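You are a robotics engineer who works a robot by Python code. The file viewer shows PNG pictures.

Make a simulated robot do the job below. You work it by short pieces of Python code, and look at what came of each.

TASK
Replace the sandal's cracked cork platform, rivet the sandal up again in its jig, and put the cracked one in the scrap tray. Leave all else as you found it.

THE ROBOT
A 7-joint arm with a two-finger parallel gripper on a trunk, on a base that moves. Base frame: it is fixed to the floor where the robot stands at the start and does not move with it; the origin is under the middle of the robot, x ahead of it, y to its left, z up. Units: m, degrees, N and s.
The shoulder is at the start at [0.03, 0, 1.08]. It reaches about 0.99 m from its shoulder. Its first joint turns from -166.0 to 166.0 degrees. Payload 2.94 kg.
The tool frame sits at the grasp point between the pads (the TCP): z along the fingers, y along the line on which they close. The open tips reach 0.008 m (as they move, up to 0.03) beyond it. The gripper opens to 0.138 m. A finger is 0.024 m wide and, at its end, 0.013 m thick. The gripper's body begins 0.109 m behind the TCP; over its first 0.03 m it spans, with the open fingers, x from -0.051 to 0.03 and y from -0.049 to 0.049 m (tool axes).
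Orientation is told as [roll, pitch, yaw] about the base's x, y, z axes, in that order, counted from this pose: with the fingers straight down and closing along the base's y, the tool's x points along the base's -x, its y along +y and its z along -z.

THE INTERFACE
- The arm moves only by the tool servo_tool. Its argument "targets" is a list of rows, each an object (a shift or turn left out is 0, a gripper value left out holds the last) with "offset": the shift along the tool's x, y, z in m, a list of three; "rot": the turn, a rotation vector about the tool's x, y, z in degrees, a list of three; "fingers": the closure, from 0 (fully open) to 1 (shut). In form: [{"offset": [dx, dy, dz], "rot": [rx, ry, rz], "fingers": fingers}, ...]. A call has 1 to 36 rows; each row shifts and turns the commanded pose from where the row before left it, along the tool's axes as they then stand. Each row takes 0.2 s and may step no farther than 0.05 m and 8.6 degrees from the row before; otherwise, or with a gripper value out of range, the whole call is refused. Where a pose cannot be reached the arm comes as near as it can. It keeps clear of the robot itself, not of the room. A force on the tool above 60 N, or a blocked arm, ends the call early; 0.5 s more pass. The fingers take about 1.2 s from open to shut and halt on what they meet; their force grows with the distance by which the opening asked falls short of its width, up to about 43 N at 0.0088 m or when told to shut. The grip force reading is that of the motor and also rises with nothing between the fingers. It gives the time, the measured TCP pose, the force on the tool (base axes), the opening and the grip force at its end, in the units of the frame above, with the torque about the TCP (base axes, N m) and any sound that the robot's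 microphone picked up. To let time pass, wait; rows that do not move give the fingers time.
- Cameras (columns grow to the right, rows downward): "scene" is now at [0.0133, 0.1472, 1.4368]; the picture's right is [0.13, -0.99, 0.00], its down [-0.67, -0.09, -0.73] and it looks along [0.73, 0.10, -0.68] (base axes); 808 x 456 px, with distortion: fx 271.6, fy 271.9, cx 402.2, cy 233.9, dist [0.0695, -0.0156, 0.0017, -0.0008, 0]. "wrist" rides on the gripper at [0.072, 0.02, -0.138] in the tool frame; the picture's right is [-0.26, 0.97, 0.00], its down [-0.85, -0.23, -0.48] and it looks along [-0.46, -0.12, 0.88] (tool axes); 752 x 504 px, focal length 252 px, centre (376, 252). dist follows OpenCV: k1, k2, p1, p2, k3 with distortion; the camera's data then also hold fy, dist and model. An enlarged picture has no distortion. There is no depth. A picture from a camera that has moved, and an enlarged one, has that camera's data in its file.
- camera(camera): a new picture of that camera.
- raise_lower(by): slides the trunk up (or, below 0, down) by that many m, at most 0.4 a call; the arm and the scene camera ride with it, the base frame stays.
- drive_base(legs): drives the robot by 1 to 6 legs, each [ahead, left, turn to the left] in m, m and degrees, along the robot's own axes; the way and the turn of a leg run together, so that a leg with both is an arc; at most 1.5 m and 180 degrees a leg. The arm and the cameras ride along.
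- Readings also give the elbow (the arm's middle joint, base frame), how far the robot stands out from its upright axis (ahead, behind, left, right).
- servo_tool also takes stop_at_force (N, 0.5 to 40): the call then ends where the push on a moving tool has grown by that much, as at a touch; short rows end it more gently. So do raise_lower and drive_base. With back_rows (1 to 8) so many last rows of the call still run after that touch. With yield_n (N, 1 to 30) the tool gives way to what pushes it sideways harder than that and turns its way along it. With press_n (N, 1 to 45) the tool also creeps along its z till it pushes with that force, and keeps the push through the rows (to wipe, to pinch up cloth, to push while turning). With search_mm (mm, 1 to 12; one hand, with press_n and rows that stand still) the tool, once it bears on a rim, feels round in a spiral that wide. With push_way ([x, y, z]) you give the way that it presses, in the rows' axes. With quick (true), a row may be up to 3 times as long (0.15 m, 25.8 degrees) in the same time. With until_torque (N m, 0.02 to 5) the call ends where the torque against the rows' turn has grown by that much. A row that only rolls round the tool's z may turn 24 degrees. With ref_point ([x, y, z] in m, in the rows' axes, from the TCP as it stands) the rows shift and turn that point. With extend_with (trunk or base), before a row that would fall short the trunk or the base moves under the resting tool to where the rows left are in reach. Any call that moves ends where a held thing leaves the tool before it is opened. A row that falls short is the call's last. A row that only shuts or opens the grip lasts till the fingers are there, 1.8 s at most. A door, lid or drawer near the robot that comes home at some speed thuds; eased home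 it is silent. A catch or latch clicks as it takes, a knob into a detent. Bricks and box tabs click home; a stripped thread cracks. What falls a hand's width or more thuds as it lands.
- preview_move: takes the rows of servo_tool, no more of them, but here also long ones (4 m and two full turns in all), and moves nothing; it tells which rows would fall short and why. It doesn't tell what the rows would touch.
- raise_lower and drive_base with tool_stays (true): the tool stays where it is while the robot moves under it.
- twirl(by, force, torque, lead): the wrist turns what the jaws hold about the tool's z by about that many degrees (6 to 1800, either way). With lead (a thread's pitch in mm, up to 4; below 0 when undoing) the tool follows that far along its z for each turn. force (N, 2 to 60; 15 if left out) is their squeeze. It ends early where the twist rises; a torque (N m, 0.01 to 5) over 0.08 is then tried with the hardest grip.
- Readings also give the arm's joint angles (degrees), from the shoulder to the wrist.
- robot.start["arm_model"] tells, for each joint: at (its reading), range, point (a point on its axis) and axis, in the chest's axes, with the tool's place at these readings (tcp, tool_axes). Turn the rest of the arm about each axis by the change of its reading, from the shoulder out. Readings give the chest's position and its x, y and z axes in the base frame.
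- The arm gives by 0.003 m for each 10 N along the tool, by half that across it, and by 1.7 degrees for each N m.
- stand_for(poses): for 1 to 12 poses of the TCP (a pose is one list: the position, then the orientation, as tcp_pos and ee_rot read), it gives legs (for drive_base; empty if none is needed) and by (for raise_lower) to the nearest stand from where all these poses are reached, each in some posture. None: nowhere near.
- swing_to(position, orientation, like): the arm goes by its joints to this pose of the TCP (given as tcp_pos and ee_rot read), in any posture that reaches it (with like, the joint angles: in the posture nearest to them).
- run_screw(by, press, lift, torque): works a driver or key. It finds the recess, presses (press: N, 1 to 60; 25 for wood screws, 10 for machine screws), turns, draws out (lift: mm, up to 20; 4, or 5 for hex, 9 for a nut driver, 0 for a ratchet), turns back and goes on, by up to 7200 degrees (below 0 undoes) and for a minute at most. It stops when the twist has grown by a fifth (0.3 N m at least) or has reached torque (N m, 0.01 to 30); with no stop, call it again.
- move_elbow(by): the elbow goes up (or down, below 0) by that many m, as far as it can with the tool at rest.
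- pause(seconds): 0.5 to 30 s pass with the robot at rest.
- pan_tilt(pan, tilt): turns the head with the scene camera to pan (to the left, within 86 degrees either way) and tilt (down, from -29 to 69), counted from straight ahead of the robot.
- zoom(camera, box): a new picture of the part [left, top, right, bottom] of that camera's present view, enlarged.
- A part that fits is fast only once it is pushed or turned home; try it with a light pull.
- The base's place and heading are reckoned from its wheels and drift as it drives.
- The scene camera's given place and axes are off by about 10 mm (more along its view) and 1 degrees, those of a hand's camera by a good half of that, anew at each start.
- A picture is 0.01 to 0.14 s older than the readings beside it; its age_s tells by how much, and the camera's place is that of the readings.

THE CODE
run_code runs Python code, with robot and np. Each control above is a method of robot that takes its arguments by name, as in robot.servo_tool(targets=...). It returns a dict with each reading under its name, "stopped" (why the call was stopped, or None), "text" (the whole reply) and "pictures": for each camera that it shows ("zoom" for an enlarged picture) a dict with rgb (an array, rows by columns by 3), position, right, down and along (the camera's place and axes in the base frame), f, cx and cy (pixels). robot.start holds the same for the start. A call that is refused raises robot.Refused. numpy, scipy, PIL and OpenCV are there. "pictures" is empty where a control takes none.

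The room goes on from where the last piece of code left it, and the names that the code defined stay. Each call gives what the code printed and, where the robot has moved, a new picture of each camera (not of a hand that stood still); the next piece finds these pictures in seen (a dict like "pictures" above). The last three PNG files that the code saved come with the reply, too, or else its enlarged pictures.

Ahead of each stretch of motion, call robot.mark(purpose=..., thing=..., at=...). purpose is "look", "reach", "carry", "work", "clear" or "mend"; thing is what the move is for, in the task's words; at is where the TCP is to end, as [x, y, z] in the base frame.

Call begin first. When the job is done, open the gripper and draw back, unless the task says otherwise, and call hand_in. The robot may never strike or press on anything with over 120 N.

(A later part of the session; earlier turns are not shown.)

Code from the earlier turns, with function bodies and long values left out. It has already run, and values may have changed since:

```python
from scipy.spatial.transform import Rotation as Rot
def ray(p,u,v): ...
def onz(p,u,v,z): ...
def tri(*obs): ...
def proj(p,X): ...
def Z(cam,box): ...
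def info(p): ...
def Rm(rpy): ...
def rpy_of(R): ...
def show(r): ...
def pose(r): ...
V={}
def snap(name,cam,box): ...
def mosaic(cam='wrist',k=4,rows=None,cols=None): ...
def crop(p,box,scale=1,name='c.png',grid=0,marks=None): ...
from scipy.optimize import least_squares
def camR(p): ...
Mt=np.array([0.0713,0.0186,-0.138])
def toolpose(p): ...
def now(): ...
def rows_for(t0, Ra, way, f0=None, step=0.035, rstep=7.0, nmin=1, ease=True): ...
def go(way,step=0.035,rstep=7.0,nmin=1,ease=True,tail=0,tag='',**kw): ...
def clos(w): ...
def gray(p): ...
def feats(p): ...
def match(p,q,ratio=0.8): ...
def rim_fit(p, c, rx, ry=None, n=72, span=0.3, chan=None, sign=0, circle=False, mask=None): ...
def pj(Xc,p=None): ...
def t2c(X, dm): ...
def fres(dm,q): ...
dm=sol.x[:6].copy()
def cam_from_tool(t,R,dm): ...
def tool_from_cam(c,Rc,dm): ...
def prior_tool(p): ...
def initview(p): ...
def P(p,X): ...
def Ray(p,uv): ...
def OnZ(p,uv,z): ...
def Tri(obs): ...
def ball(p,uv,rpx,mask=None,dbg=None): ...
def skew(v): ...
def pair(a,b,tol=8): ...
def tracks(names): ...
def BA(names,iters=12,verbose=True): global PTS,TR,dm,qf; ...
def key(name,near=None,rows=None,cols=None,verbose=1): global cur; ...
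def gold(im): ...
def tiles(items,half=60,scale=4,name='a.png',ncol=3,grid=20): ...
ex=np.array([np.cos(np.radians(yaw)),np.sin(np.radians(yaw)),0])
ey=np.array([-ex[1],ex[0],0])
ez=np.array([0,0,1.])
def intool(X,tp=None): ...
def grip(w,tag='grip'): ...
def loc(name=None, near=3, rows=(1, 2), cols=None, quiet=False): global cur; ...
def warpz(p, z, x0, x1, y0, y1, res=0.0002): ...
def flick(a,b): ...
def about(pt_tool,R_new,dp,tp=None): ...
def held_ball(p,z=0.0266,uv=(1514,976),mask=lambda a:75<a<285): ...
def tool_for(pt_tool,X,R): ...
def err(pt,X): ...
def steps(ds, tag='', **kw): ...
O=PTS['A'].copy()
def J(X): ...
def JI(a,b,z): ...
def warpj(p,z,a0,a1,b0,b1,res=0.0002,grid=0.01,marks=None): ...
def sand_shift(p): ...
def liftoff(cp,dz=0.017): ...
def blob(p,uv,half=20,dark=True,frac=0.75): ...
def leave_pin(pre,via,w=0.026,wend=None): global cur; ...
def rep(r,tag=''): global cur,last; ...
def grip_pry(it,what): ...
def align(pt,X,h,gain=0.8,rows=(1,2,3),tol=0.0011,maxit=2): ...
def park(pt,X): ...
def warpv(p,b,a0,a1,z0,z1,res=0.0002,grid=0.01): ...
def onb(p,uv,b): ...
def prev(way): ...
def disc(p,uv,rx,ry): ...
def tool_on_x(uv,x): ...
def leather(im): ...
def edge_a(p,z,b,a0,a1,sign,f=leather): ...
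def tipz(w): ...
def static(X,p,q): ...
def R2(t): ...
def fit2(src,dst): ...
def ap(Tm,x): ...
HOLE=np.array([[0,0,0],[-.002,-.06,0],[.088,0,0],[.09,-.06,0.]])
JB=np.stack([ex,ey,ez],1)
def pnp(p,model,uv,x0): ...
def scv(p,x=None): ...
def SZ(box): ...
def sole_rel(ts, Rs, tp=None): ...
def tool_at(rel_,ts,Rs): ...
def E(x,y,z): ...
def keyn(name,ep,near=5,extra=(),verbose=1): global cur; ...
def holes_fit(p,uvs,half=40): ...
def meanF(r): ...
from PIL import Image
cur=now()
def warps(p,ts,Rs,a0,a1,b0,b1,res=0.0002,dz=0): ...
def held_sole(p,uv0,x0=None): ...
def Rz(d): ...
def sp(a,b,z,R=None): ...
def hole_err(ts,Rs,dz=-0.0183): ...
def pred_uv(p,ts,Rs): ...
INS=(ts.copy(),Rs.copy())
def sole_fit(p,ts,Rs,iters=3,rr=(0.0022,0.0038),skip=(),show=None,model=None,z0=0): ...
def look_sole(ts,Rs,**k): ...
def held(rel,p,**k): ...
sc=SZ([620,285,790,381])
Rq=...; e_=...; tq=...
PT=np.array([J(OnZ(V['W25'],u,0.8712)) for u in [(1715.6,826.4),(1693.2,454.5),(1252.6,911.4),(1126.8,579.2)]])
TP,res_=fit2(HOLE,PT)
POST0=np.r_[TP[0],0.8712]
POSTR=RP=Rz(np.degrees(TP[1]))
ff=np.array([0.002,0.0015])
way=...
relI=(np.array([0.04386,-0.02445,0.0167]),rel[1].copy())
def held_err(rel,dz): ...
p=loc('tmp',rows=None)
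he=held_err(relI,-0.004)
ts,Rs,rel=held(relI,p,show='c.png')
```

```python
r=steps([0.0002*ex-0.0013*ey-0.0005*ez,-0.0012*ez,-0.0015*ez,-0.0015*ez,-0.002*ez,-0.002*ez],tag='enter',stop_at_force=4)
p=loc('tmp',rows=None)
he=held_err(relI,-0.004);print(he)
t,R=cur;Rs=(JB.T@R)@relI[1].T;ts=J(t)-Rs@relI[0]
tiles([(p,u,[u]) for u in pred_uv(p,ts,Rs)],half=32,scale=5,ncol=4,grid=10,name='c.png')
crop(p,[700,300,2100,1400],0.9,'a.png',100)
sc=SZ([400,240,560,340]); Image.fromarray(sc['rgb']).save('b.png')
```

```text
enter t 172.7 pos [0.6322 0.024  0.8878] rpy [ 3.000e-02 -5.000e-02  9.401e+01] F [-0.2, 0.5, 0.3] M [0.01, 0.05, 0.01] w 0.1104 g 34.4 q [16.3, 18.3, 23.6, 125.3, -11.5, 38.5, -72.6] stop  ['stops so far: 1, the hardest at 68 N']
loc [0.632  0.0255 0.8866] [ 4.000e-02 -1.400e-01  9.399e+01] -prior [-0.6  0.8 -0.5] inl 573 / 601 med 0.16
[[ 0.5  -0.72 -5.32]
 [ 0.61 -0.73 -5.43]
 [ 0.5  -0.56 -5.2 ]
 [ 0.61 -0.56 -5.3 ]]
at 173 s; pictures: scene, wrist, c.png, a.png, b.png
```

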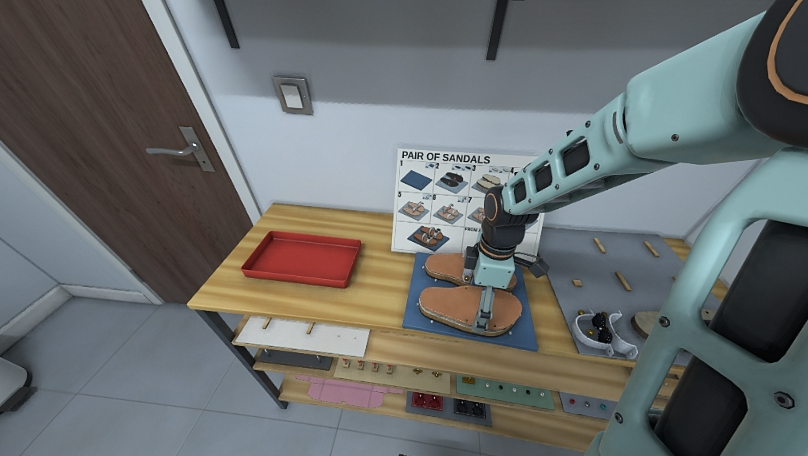

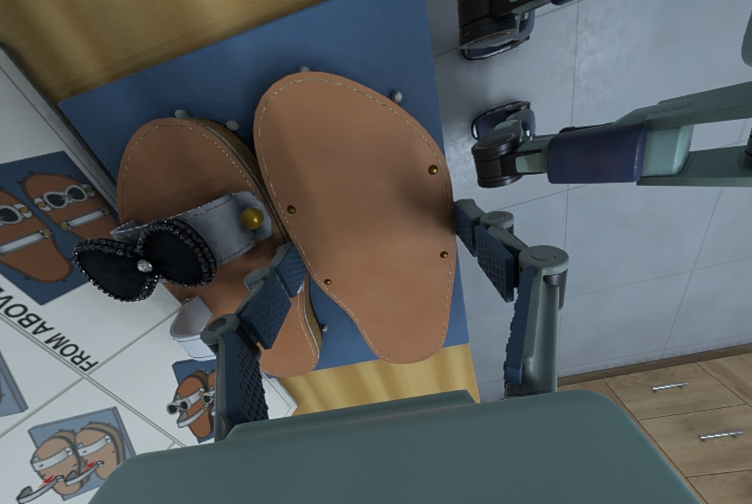

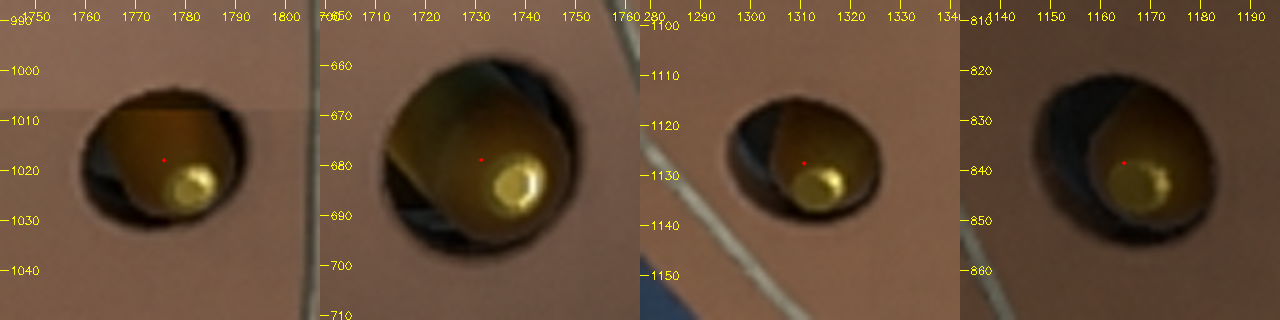

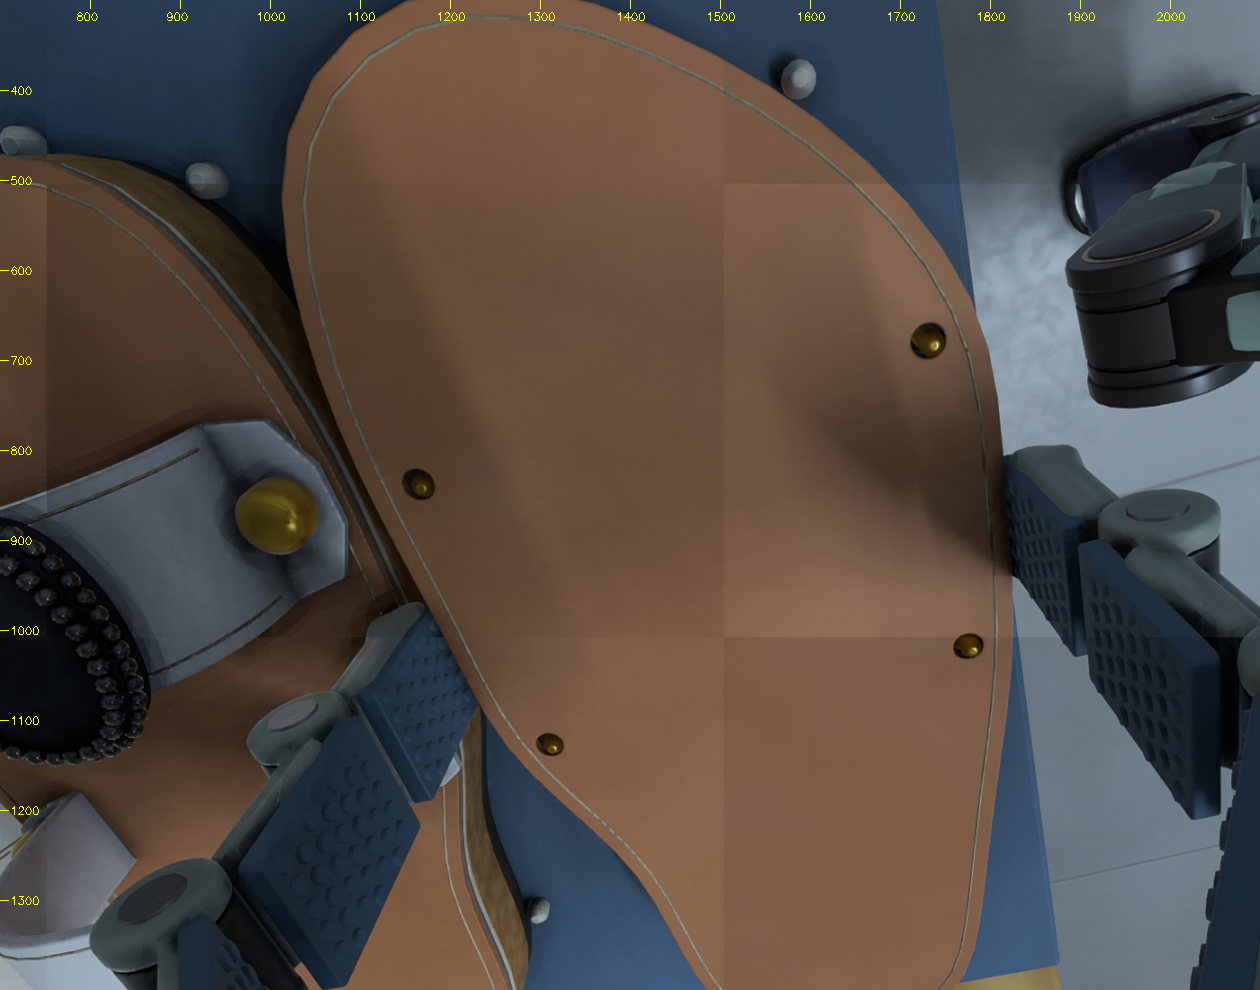

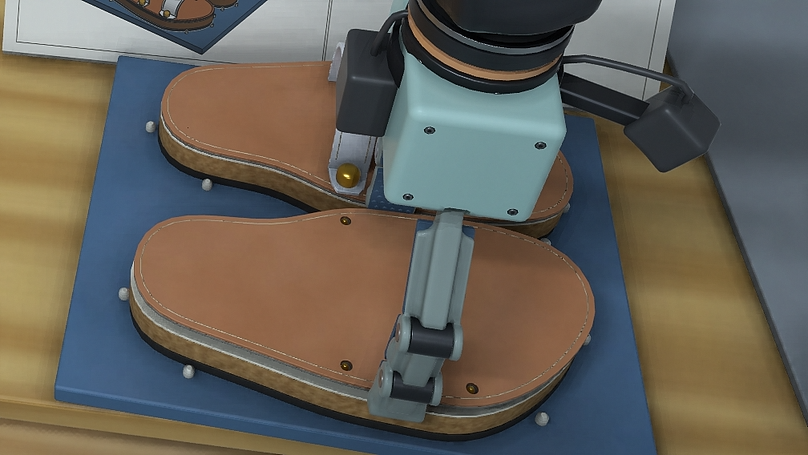

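```python
r=steps([-0.0005*ex+0.0006*ey-0.001*ez,-0.0008*ez],tag='down',stop_at_force=3)
robot.mark(purpose='clear',thing='insole',at=(cur[0]+0.03*ez).tolist())
r=grip(0.116,'release')
p=keyn('W27',4,extra=('W25',))
crop(p,[700,300,2100,1400],0.9,'a.png',100)
sc=SZ([400,240,560,340]); Image.fromarray(sc['rgb']).save('b.png')
```

```text
down t 173.4 pos [0.633  0.0245 0.8852] rpy [-1.100e-01 -7.000e-02  9.396e+01] F [0.1, -0.6, -0.3] M [-0.03, -0.04, -0.01] w 0.1104 g 34.6 q [16.2, 18.5, 23.5, 125.4, -11.7, 38.1, -72.3] stop  ['stops so far: 1, the hardest at 68 N']
release t 174.0 pos [0.6326 0.0248 0.8846] rpy [ 3.300e-01 -6.000e-02  9.407e+01] F [0.4, -0.2, 0.2] M [0.03, -0.02, 0.05] w 0.1161 g 0.1 q [16.1, 18.8, 23.4, 125.0, -11.7, 38.7, -72.4] stop  ['mean force: [0.07, -0.11, 0.0]', 'stops so far: 1, the hardest at 68 N']
W27 tool [0.6325 0.0253 0.8846] [ 0.31 -0.   93.96] -prior mm [-0.92 -0.19  0.09] inl 908 / 968 med 0.12
dm [ 3.1   2.52 -0.5 ] [ 0.357 -0.815  0.056] sd [0.16 0.08 0.36 0.38 0.45 0.46]
at 174 s; pictures: scene, wrist, a.png, b.png
```

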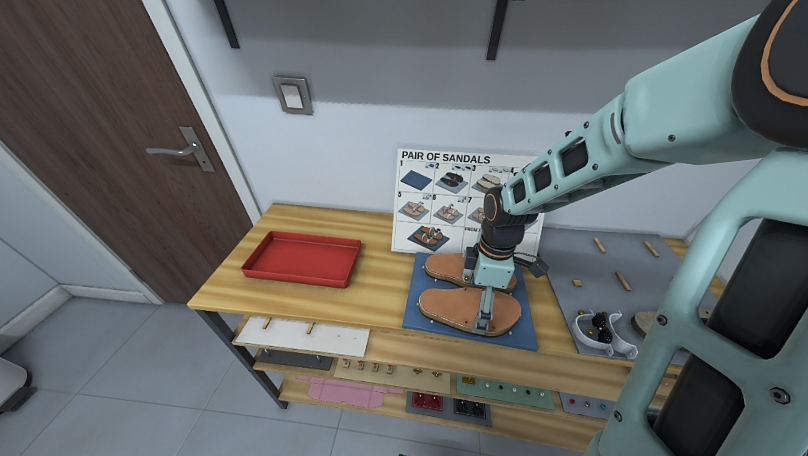

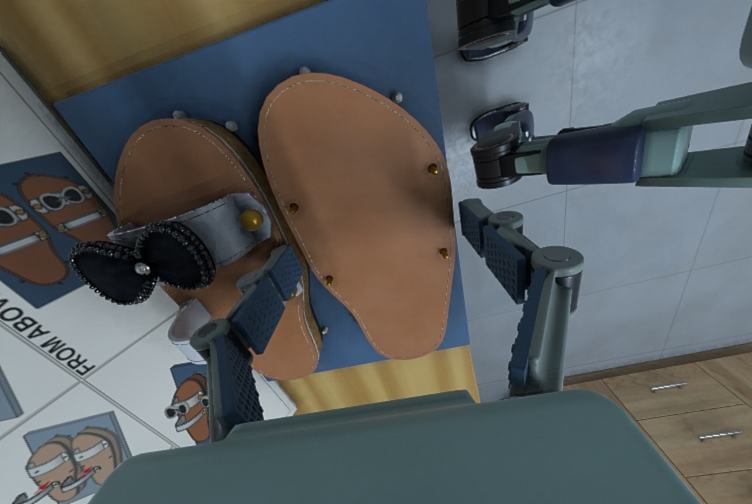

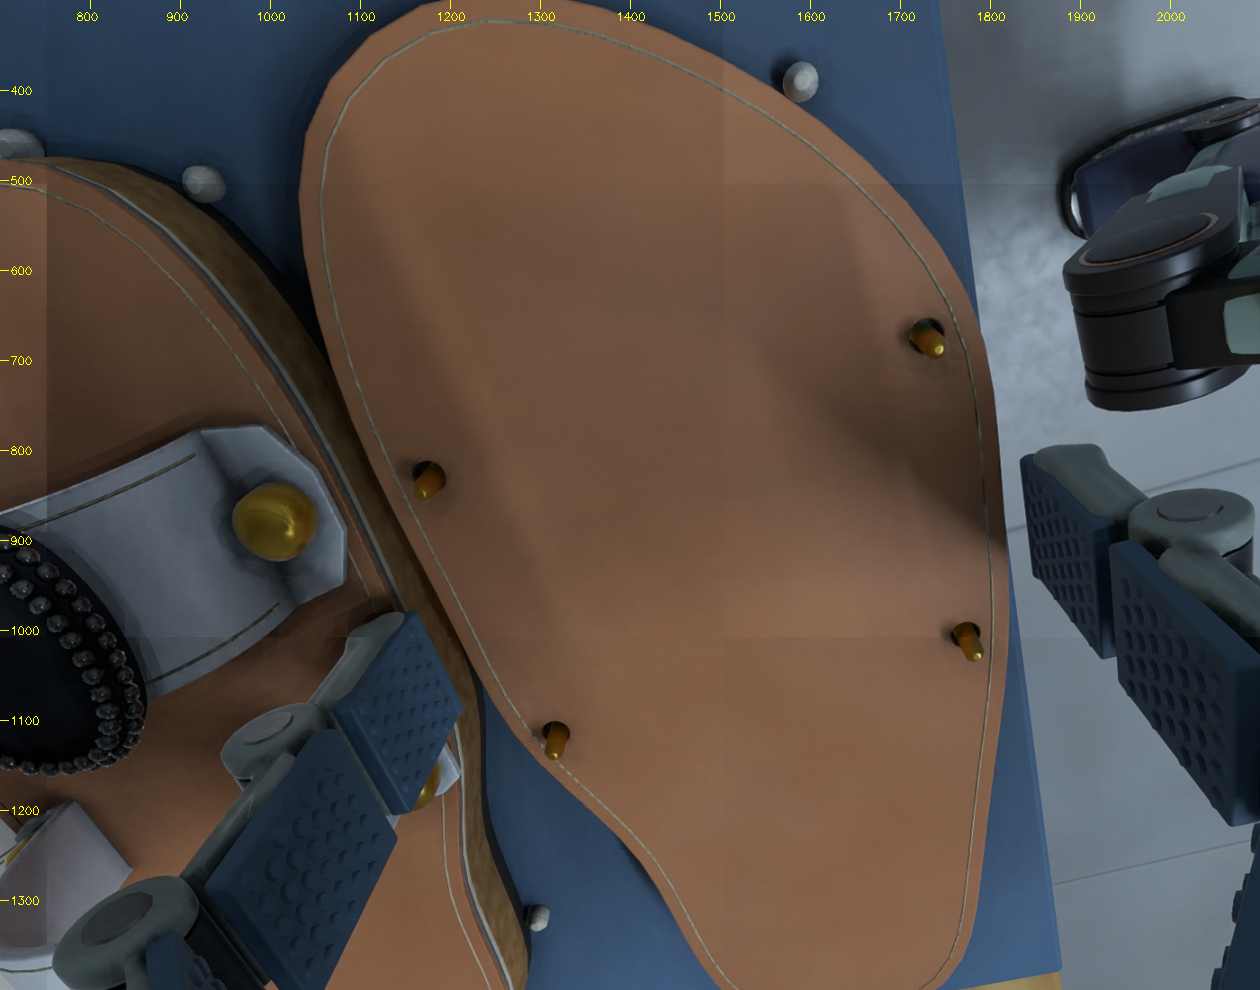

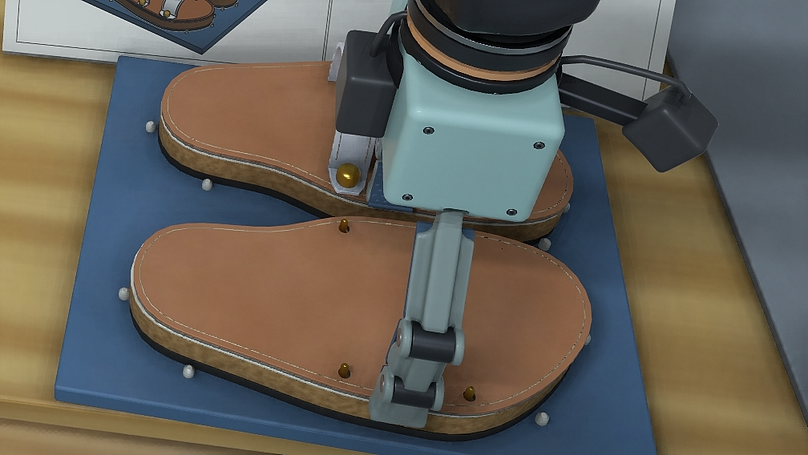

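```python
crop(V['W24'],[1900,1130,2600,1560],1.9,'a.png',50)
crop(V['W26'],[1500,1320,2050,1640],2.4,'b.png',50)
q=V['W1'];Image.fromarray(np.hstack([warpj(q,0.867,-0.02,0.23,-0.10,0.03,res=0.00025),warpj(V['W13'],0.867,-0.02,0.23,-0.10,0.03,res=0.00025)])).save('c.png')
```

```text
at 174 s; pictures: a.png, b.png, c.png
```

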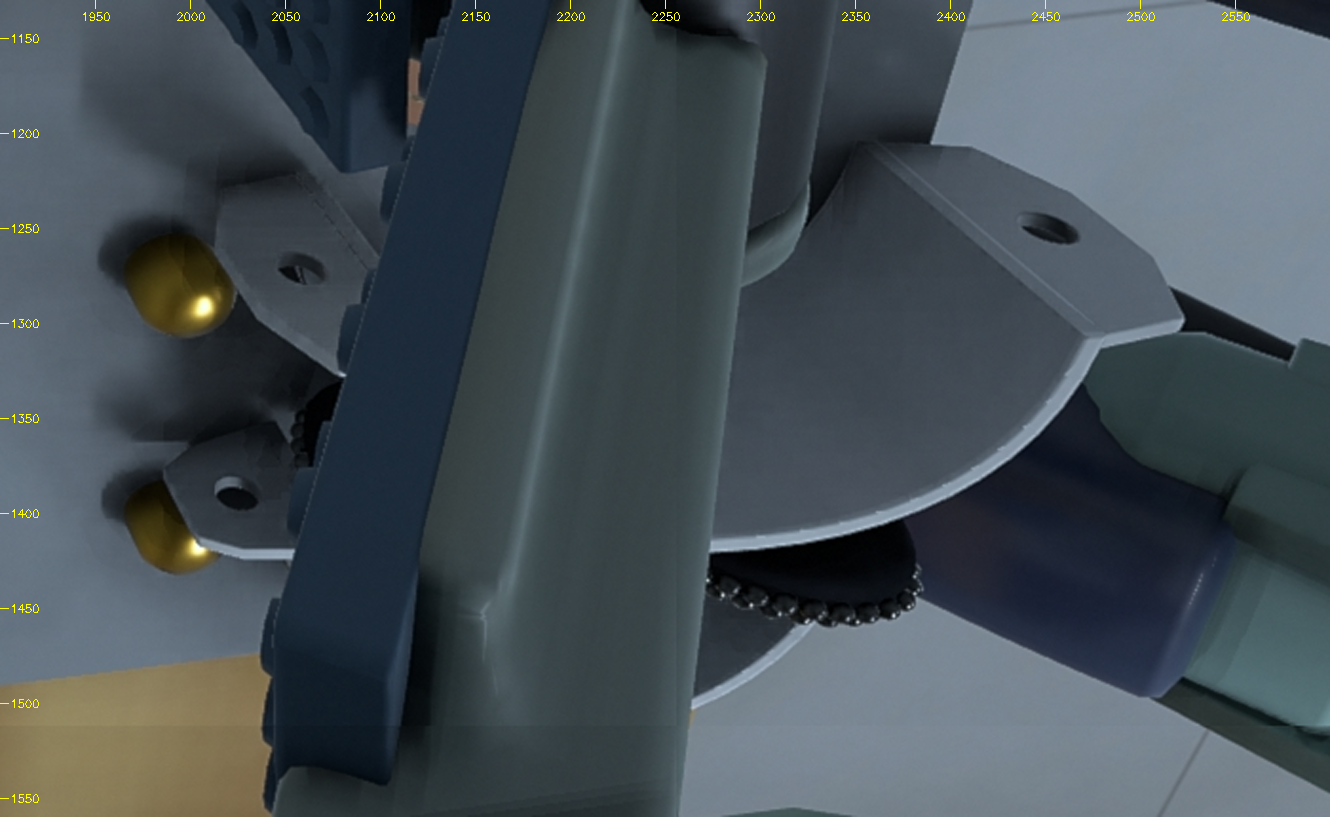

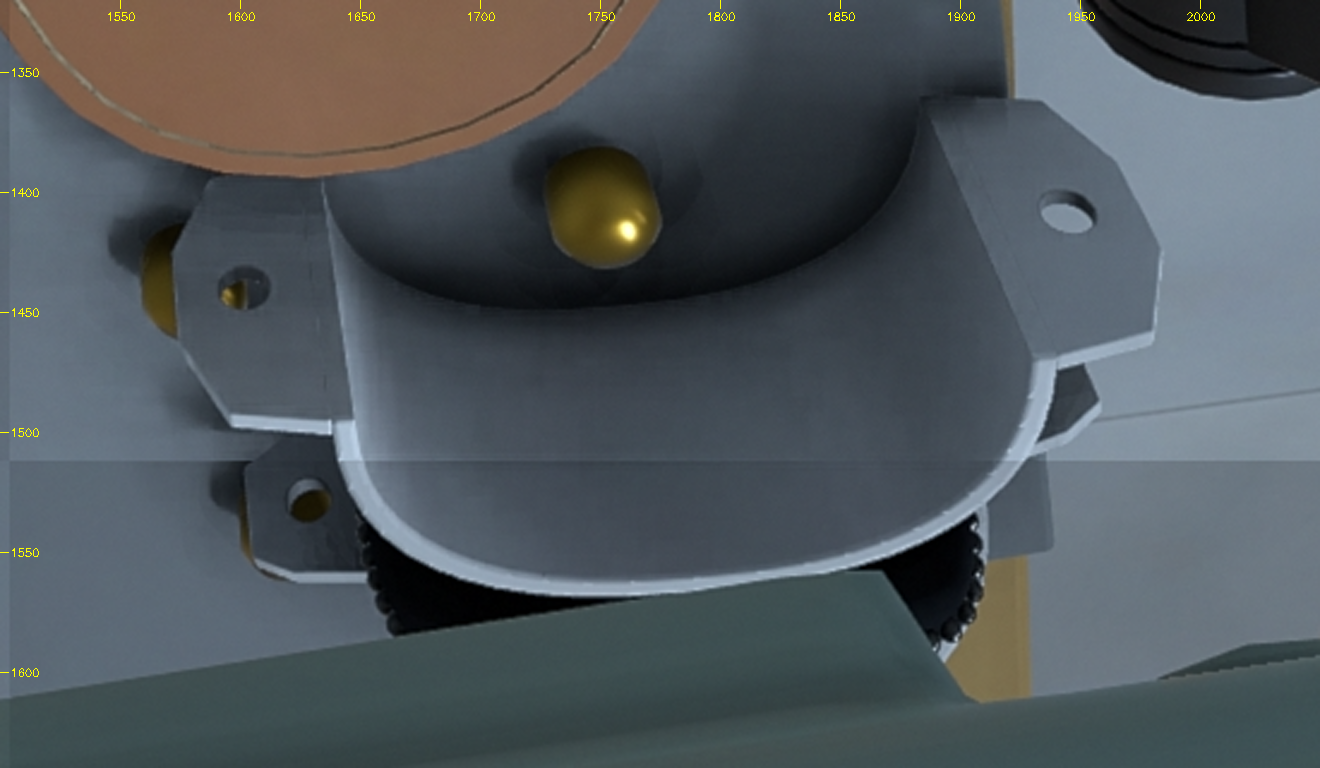

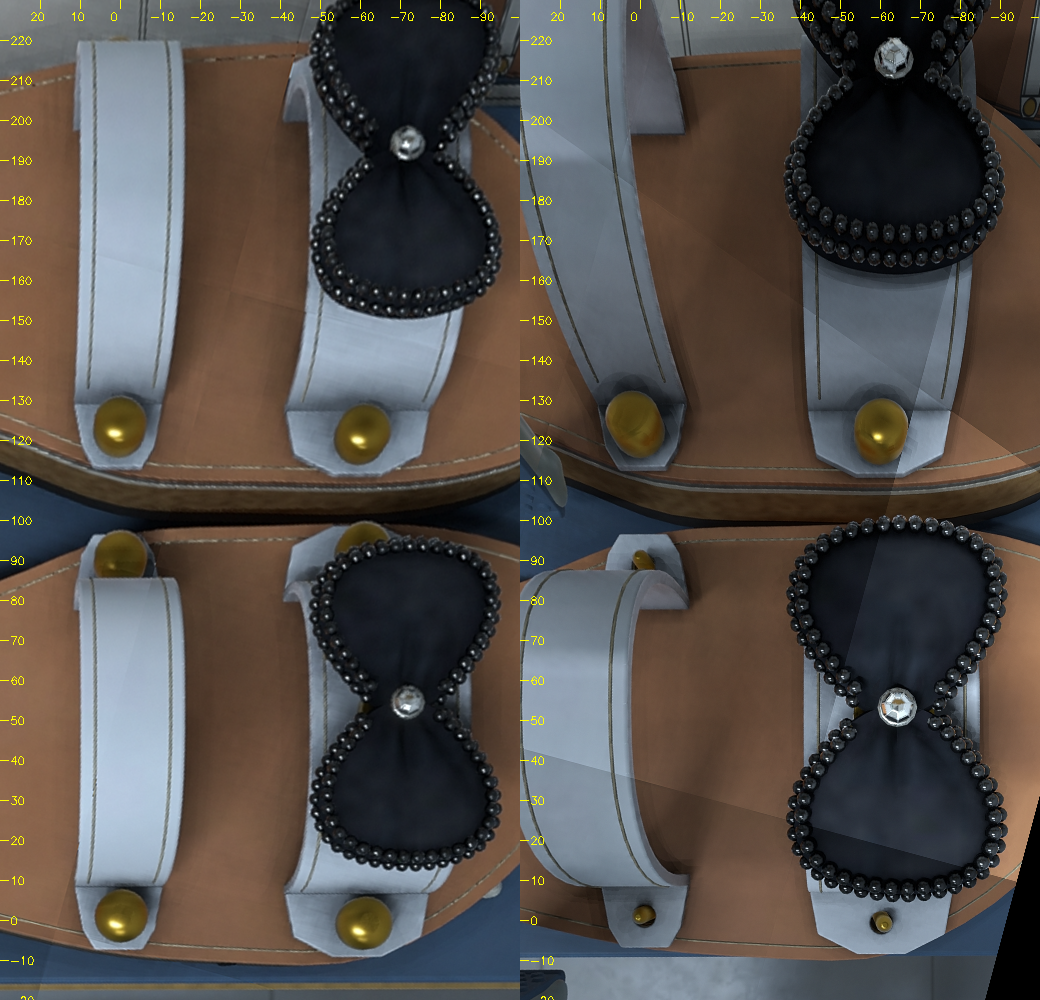

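```python
s1=SZ([555,290,665,370]);Image.fromarray(s1['rgb']).save('a.png');print(s1['rgb'].shape)
s2=SZ([390,190,490,255]);Image.fromarray(s2['rgb']).save('b.png')
crop(V['W1'],[0,0,3008,2016],0.45,'c.png',200)
```

```text
(455, 808, 3)
at 174 s; pictures: a.png, b.png, c.png
```

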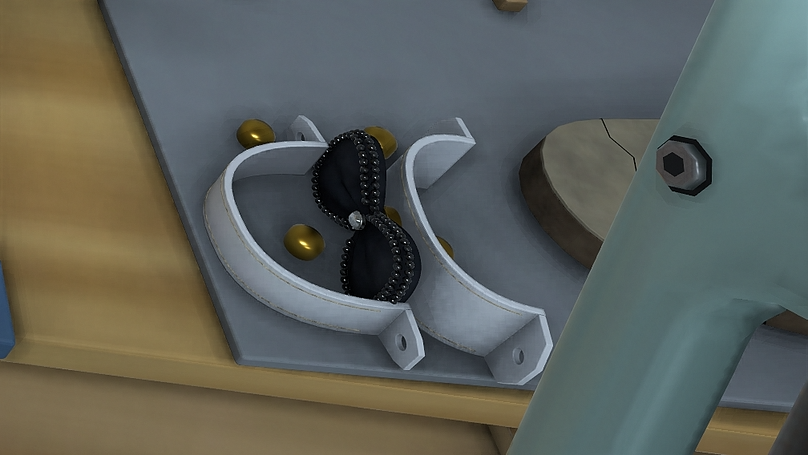

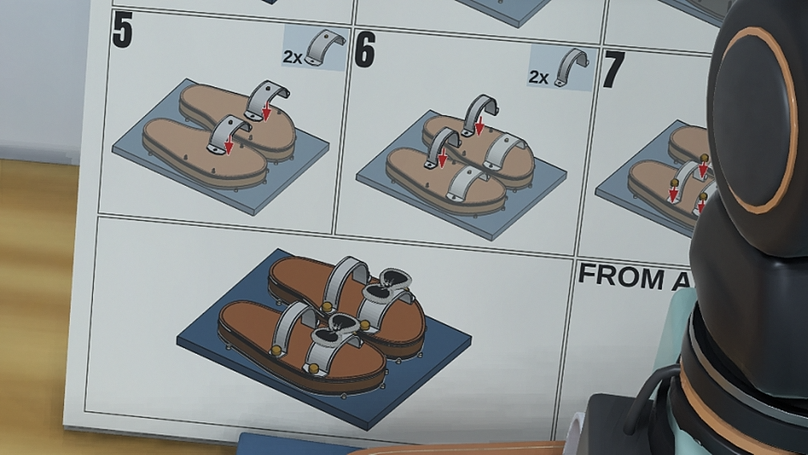

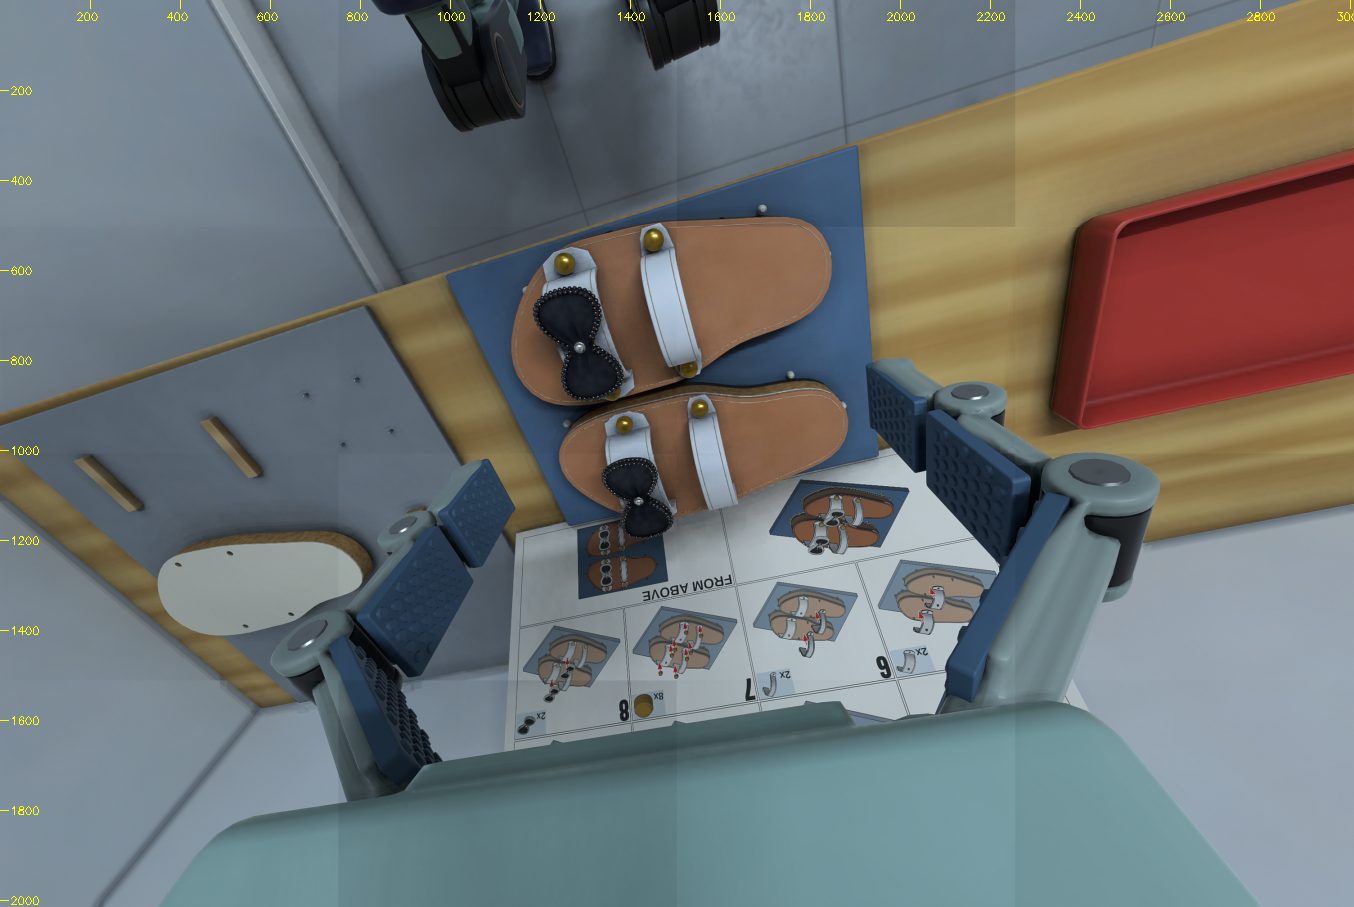

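```python
import copy
def cam_fix(p,Xs,uvs,sp=0.002,sr=0.004):
    q=dict(p);c0,Rc0=p['c'].copy(),p['Rc'].copy()
    def f(x):
        q['c']=c0+x[:3];q['Rc']=Rot.from_rotvec(x[3:]).as_matrix()@Rc0
        return np.r_[((P(q,Xs)-uvs)/0.4).ravel(),x[:3]/sp,x[3:]/sr]
    s_=least_squares(f,np.zeros(6),x_scale=1e-3);f(s_.x);print('cam shift',np.round(s_.x*1000,2),'res',np.round(abs(P(q,Xs)-uvs).max(),2));return q
tI,RI,_=sole_fit(V['W26'],*INS)
t24,R24,_=sole_fit(V['W24'],np.array([0.02258,-0.49818,0.857]),Rz(3.46),iters=6)
q24=cam_fix(V['W24'],np.array([JI(*x) for x in HOLE@RI.T+tI]),np.array(pred_uv(V['W24'],t24,R24)))
q26=V['W26']
def tri2(obs):
    A=np.zeros((3,3));b=np.zeros(3)
    for p_,uv in obs:
        d=Ray(p_,uv);d=d/np.linalg.norm(d);M=np.eye(3)-np.outer(d,d);A+=M;b+=M@p_['c']
    X=np.linalg.solve(A,b);return X,[round(float(np.linalg.norm(P(p_,X)-uv)),1) for p_,uv in obs]
TP_={'hn':((2452,1250),(1945,1408)),'hf':((2058.5,1271.5),(1601.5,1440)),'n_base_lo':((2352,1204),(1884,1361)),'n_c_lo':((2411,1207),(1934,1362)),'n_e_lo':((2464,1231),(1965,1388)),'n_e_hi':((2507,1265),(1984,1424)),'n_c_hi':((2523,1297),(1981,1458)),'n_base_hi_in':((2472,1307),(1930,1468)),'ihf':((2024,1389),(1628.5,1528))}
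for k,(u1,u2) in TP_.items():
    X,e=tri2([(q24,u1),(q26,u2)]);print(k,np.round(J(X)*1000,1),e)
```

```text
sole [  21.2 -497.6  856.1] [-0.08 -0.05  3.51] r 2.87 med 0.034 | tool in sole [ 48.23 -22.98  32.41] [ 0.16 -0.14 89.32]
sole [  22.8 -498.6  857.4] [ 0.07 -0.05  3.47] r 2.92 med 0.028 | tool in sole [176.8   15.32  30.3 ] [ 1.0e-02 -4.1e-01  9.3e+01]
cam shift [-1.69  1.29 -1.19 -2.08 -0.31  0.58] res 0.08
hn [ -13.4 -347.4  844. ] [0.1, 0.1]
hf [  78.6 -354.7  844.1] [0.0, 0.0]
n_base_lo [  -3.  -347.9  826.3] [0.8, 0.7]
n_c_lo [ -16.2 -346.4  828. ] [0.5, 0.4]
n_e_lo [ -20.8 -346.9  838.2] [0.6, 0.5]
n_e_hi [ -21.1 -347.   849.9] [0.6, 0.5]
n_c_hi [ -16.4 -347.4  859.6] [0.5, 0.4]
n_base_hi_in [  -3.1 -349.2  862. ] [1.0, 0.9]
ihf [  78.4 -303.4  836.6] [0.3, 0.3]
at 174 s; pictures: none, as the robot has not moved
```

```python
q=V['W23']
a_=warpj(q,0.8645,-0.04,0.085,-0.405,-0.285,res=0.00018,grid=0.005)
b_=warpj(q,0.8498,-0.04,0.085,-0.405,-0.285,res=0.00018,grid=0.005)
f_=lambda im:np.clip(255*(im/255.)**0.6,0,255).astype(np.uint8)
Image.fromarray(np.hstack([f_(a_),f_(b_)])).save('a.png')
c_=warpj(q,0.8285,-0.04,0.085,-0.405,-0.285,res=0.00018,grid=0.005);Image.fromarray(f_(c_)).save('b.png')
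```

```text
at 174 s; pictures: a.png, b.png
```

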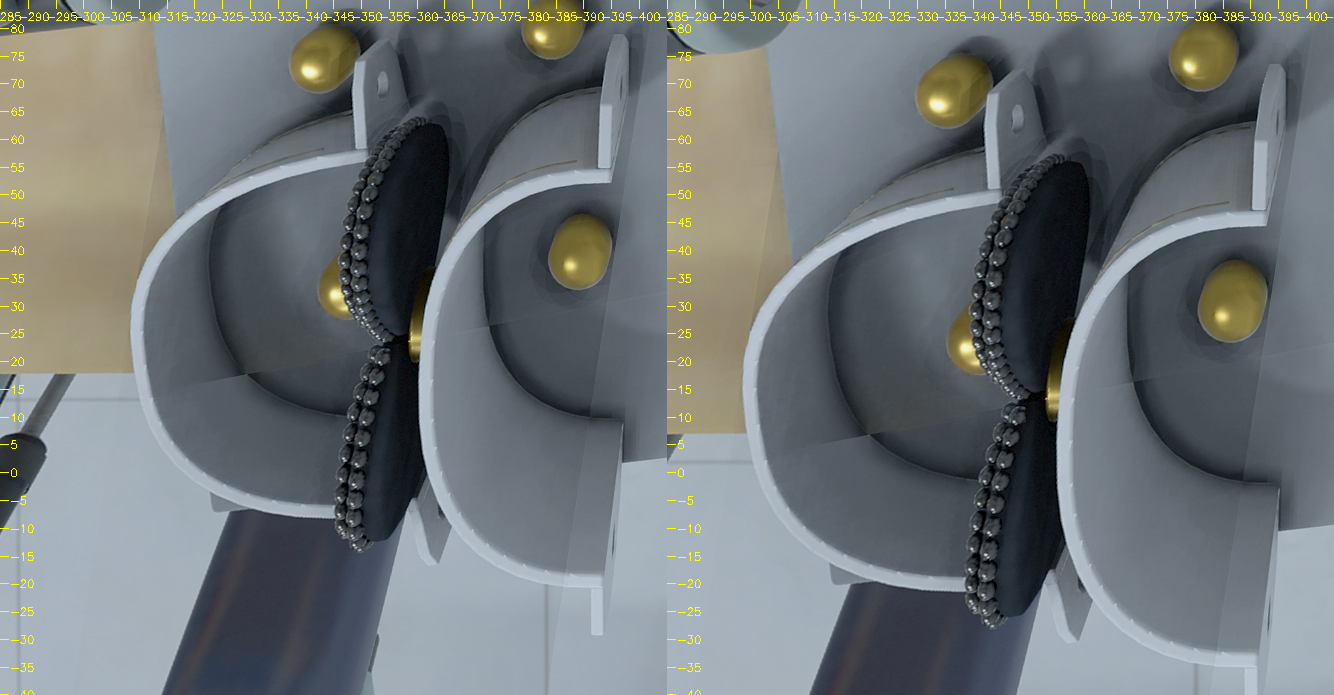

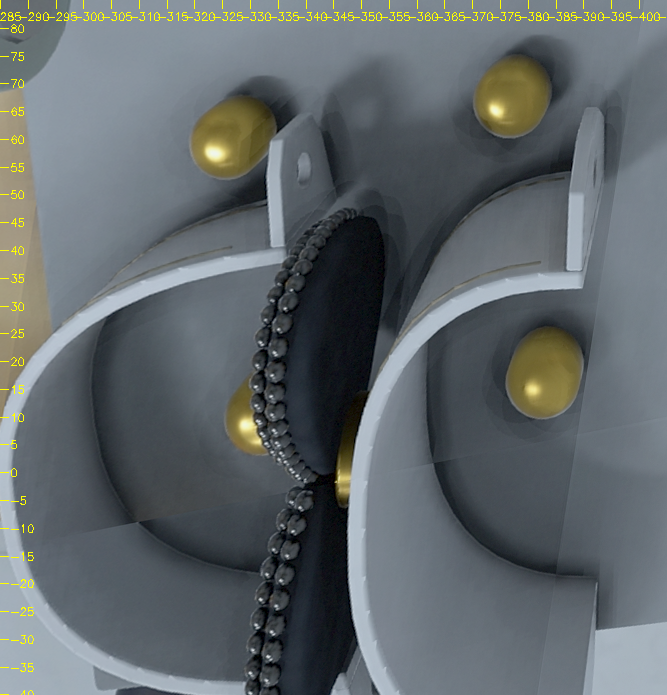

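```python
def strapR(yaw_deg,tilt=0):
    # columns u,n,w in jig axes for a strap lying on its edge (n toward +b, w up); tilt=90 stands it up
    return Rz(yaw_deg)@Rot.from_euler('x',tilt,degrees=True).as_matrix()
def grasp_rel(th,n1,w1,width):
    c,s_=np.cos(np.radians(th)),np.sin(np.radians(th))
    x=np.array([0,-c,s_]);z=np.array([0,-s_,-c]);y=np.cross(z,x)
    return np.array([0,n1,w1])-0.012*x-tipz(width)*z,np.stack([x,y,z],1)
gI=grasp_rel(30,0.0035,0.007,0.073)
SI=(np.array([0.0344,-0.305,0.8388]),strapR(2))
tg,Rg=tool_at(gI,*SI);print(J(tg),rpy_of(Rg))
hov=tg-0.027*Rg[:,2]
mid=lambda i,j:POST0+POSTR@((HOLE[i]+HOLE[j])/2)
yP=np.degrees(TP[1])
SIp=(np.r_[mid(0,2)[:2],0.864],strapR(yP,90))
tp,Rp=tool_at(gI,*SIp);print(J(tp),rpy_of(Rp),J(tp+Rp@Mt))
a0=J(cur[0]);Rc_=cur[1]
Rmid=Rc_@Rot.from_rotvec(0.4*Rot.from_matrix(Rc_.T@Rg).as_rotvec()).as_matrix()
way=[(JI(a0[0]-0.002,a0[1],0.91),Rc_,None),(JI(a0[0]-0.004,a0[1]-0.03,0.93),Rc_,None),(JI(0.034,-0.15,0.93),Rmid,clos(0.083)),(hov-0.03*Rg[:,2]+0.005*ey,Rg,None),(hov,Rg,None)]
prev(way)
prev(way+[(tg,Rg,None),(tg+0.06*ez,Rg,None),(tp+0.05*ez,Rp,None),(tp,Rp,None)][:0])
print(robot.stand_for(poses=[list(tg)+list(rpy_of(Rg)),list(tp)+list(rpy_of(Rp))])['text'])
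def long_rows(way,start=None):
    t,R=start or cur;rows=[]
    for tn,Rn,_ in way:
        rows.append({'offset':(R.T@(tn-t)).tolist(),'rot':Rot.from_matrix(R.T@Rn).as_rotvec(degrees=True).tolist()});t,R=tn,Rn
    return rows
print(robot.preview_move(targets=long_rows(way+[(tg,Rg,None),(tg+0.06*ez,Rg,None),(tp+0.05*ez,Rp,None),(tp,Rp,None)]))['text'])
for j in robot.start['arm_model'].get('joints',[]): print(j)
print(robot.start['arm_model'].keys())
```

```text
[ 0.0334215  -0.27697954  0.86430027] [ 0.  30.  98.3]
[ 0.03683649 -0.03431763  0.89203754] [ 1.27222187e-14 -6.00000000e+01  9.43800201e+01] [ 0.01304844 -0.18876886  0.89928993]
every row is in reach
every row is in reach
legs: []
by: 0.0
every row is in reach
dict_keys(['at', 'range', 'point', 'axis', 'slides', 'tcp', 'tool_axes'])
at 174 s; pictures: scene, wrist
```

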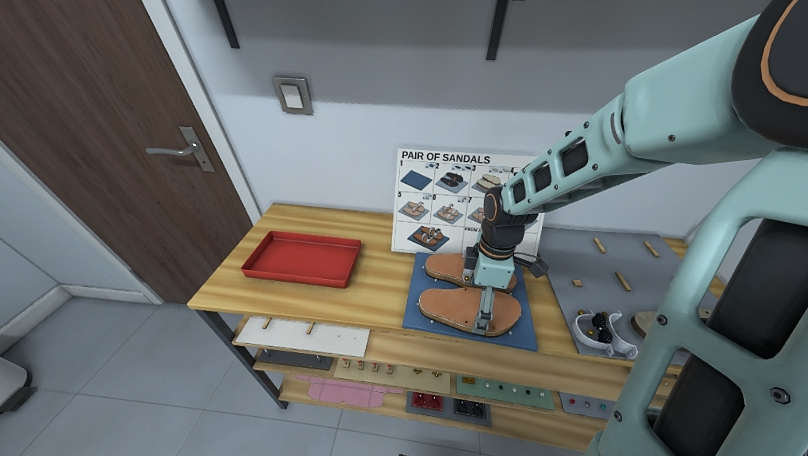

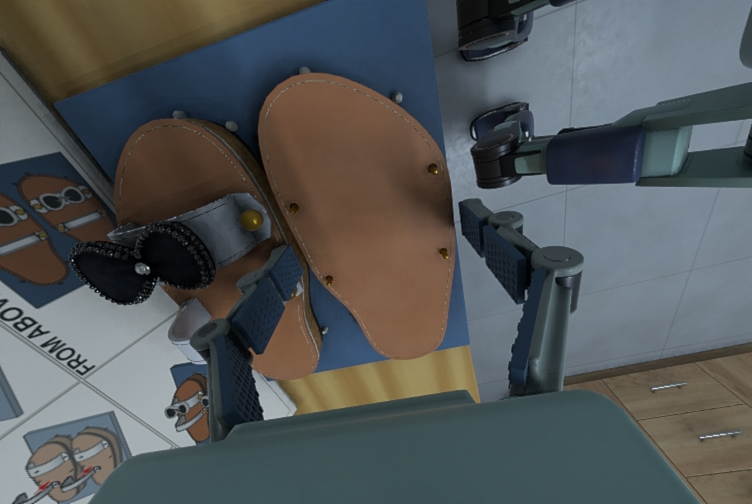

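```python
cur=V['W27']['tool']
robot.mark(purpose='reach',thing='instep strap',at=tg.tolist())
r=go(way,step=0.03,tag='to instep')
p=keyn('W28',4,extra=('W26','W23'))
crop(p,[0,0,3008,2016],0.45,'a.png',200)
print(J(cur[0]),J(hov))
sc=SZ([545,280,655,362]); Image.fromarray(sc['rgb']).save('b.png')
```

```text
to instep t 176.7 pos [ 0.65   -0.2047  0.8879] rpy [-0.17 30.18 97.91] F [0.9, 0.0, 0.1] M [-0.03, 0.01, -0.01] w 0.0833 g 0.1 q [17.7, 21.1, 9.0, 127.8, -57.0, 40.2, -53.4] stop  ['stops so far: 1, the hardest at 68 N']
W28 tool [ 0.6504 -0.204   0.8872] [-0.13 30.19 97.95] -prior mm [-0.71 -0.16 -0.46] inl 16 / 18 med 0.24
dm [ 3.1   2.51 -0.49] [ 0.353 -0.817  0.057] sd [0.16 0.08 0.35 0.38 0.45 0.45]
[ 0.03031262 -0.26408538  0.88719359] [ 0.03295036 -0.26348776  0.88768295]
at 177 s; pictures: scene, wrist, a.png, b.png
```

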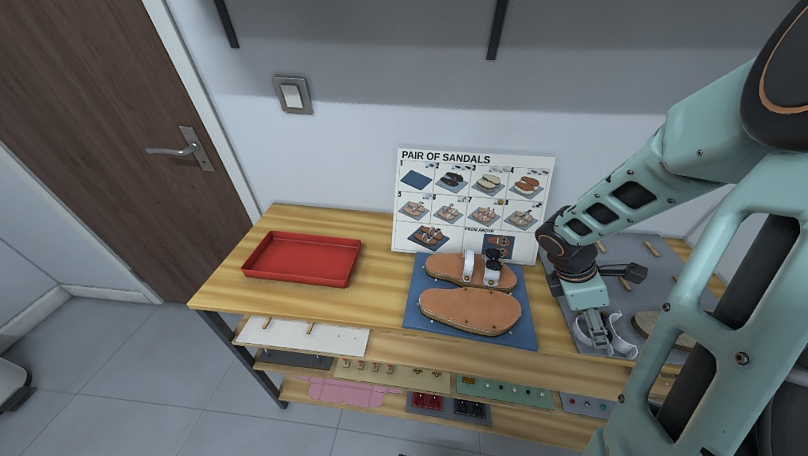

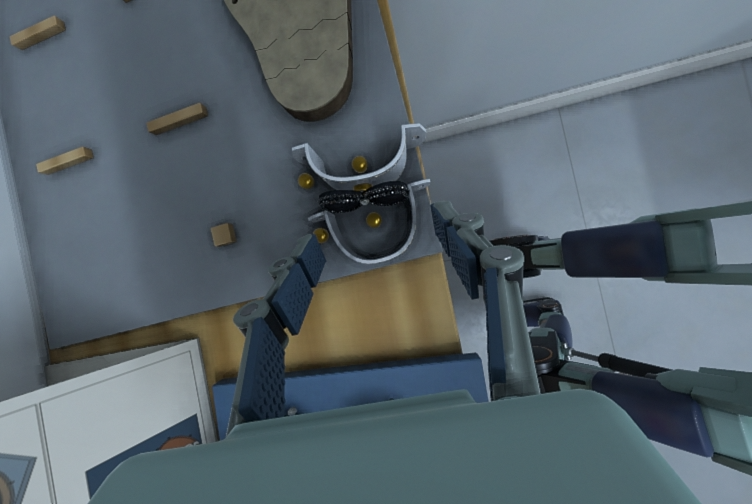

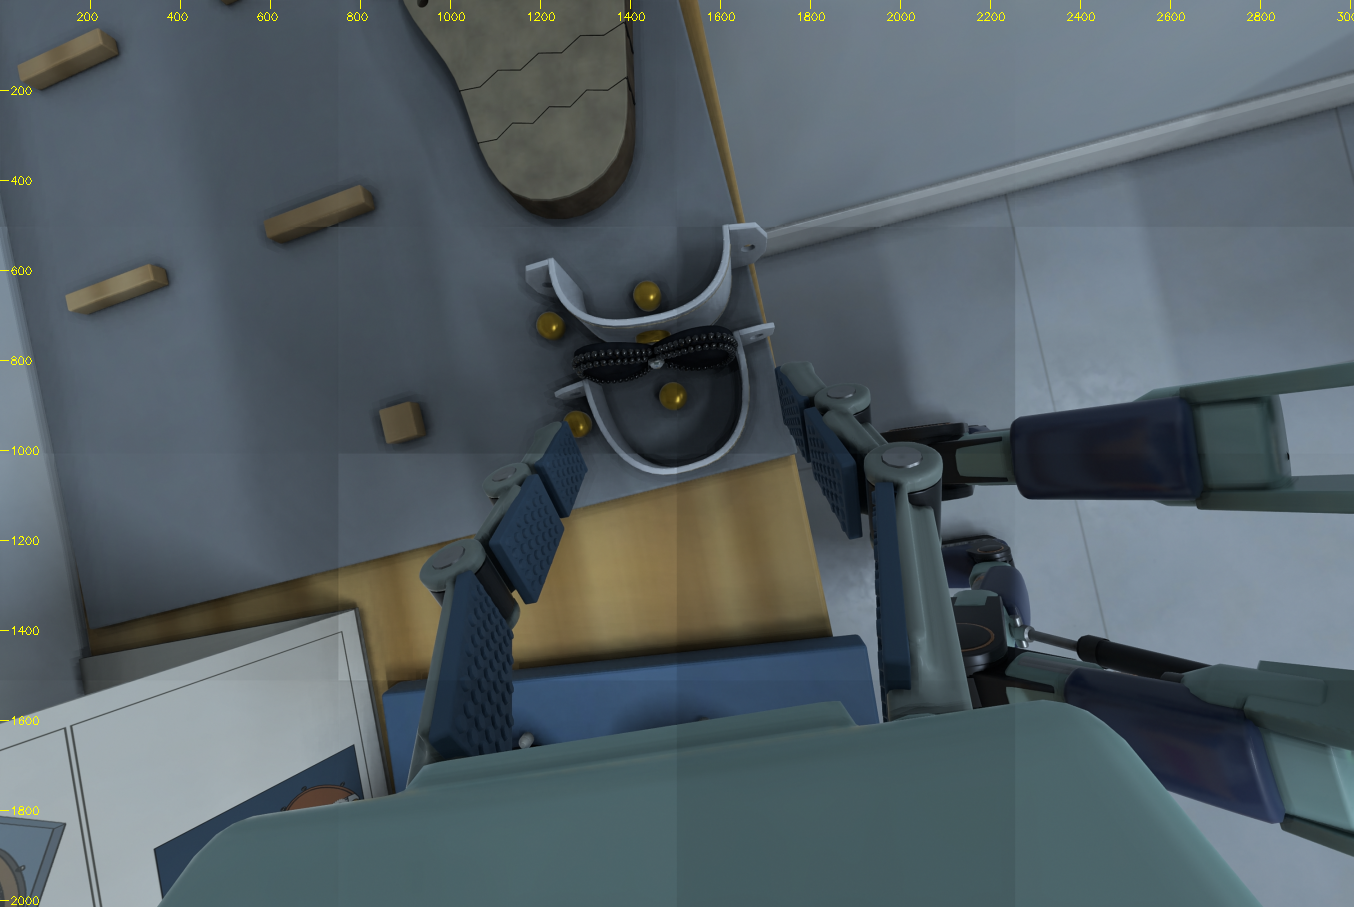

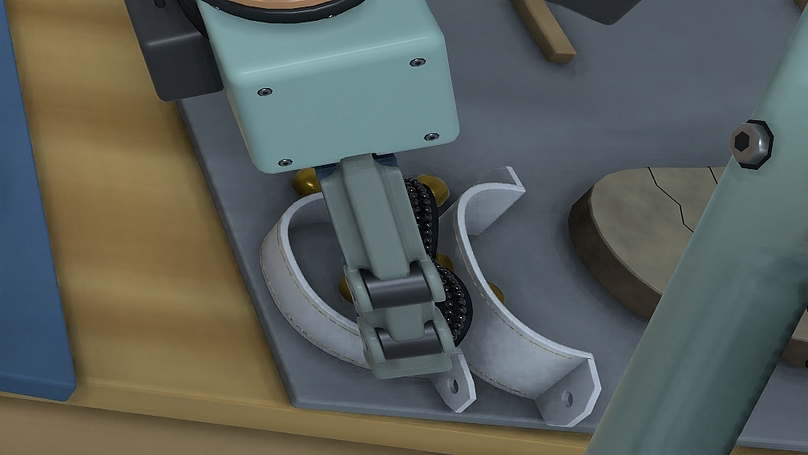

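```python
def gam(im,g=0.6): return np.clip(255*(im/255.)**g,0,255).astype(np.uint8)
Image.fromarray(gam(crop(p,[1200,690,1760,1080],2.4,None,20))).save('a.png')
Image.fromarray(gam(crop(p,[1140,470,1740,790],2.2,None,20))).save('b.png')
Image.fromarray(gam(np.hstack([warpj(p,0.8498,-0.03,0.095,-0.325,-0.245,res=0.00014,grid=0.005),warpj(p,0.8635,-0.03,0.095,-0.365,-0.285,res=0.00014,grid=0.005)]))).save('c.png')
```

```text
at 177 s; pictures: a.png, b.png, c.png
```

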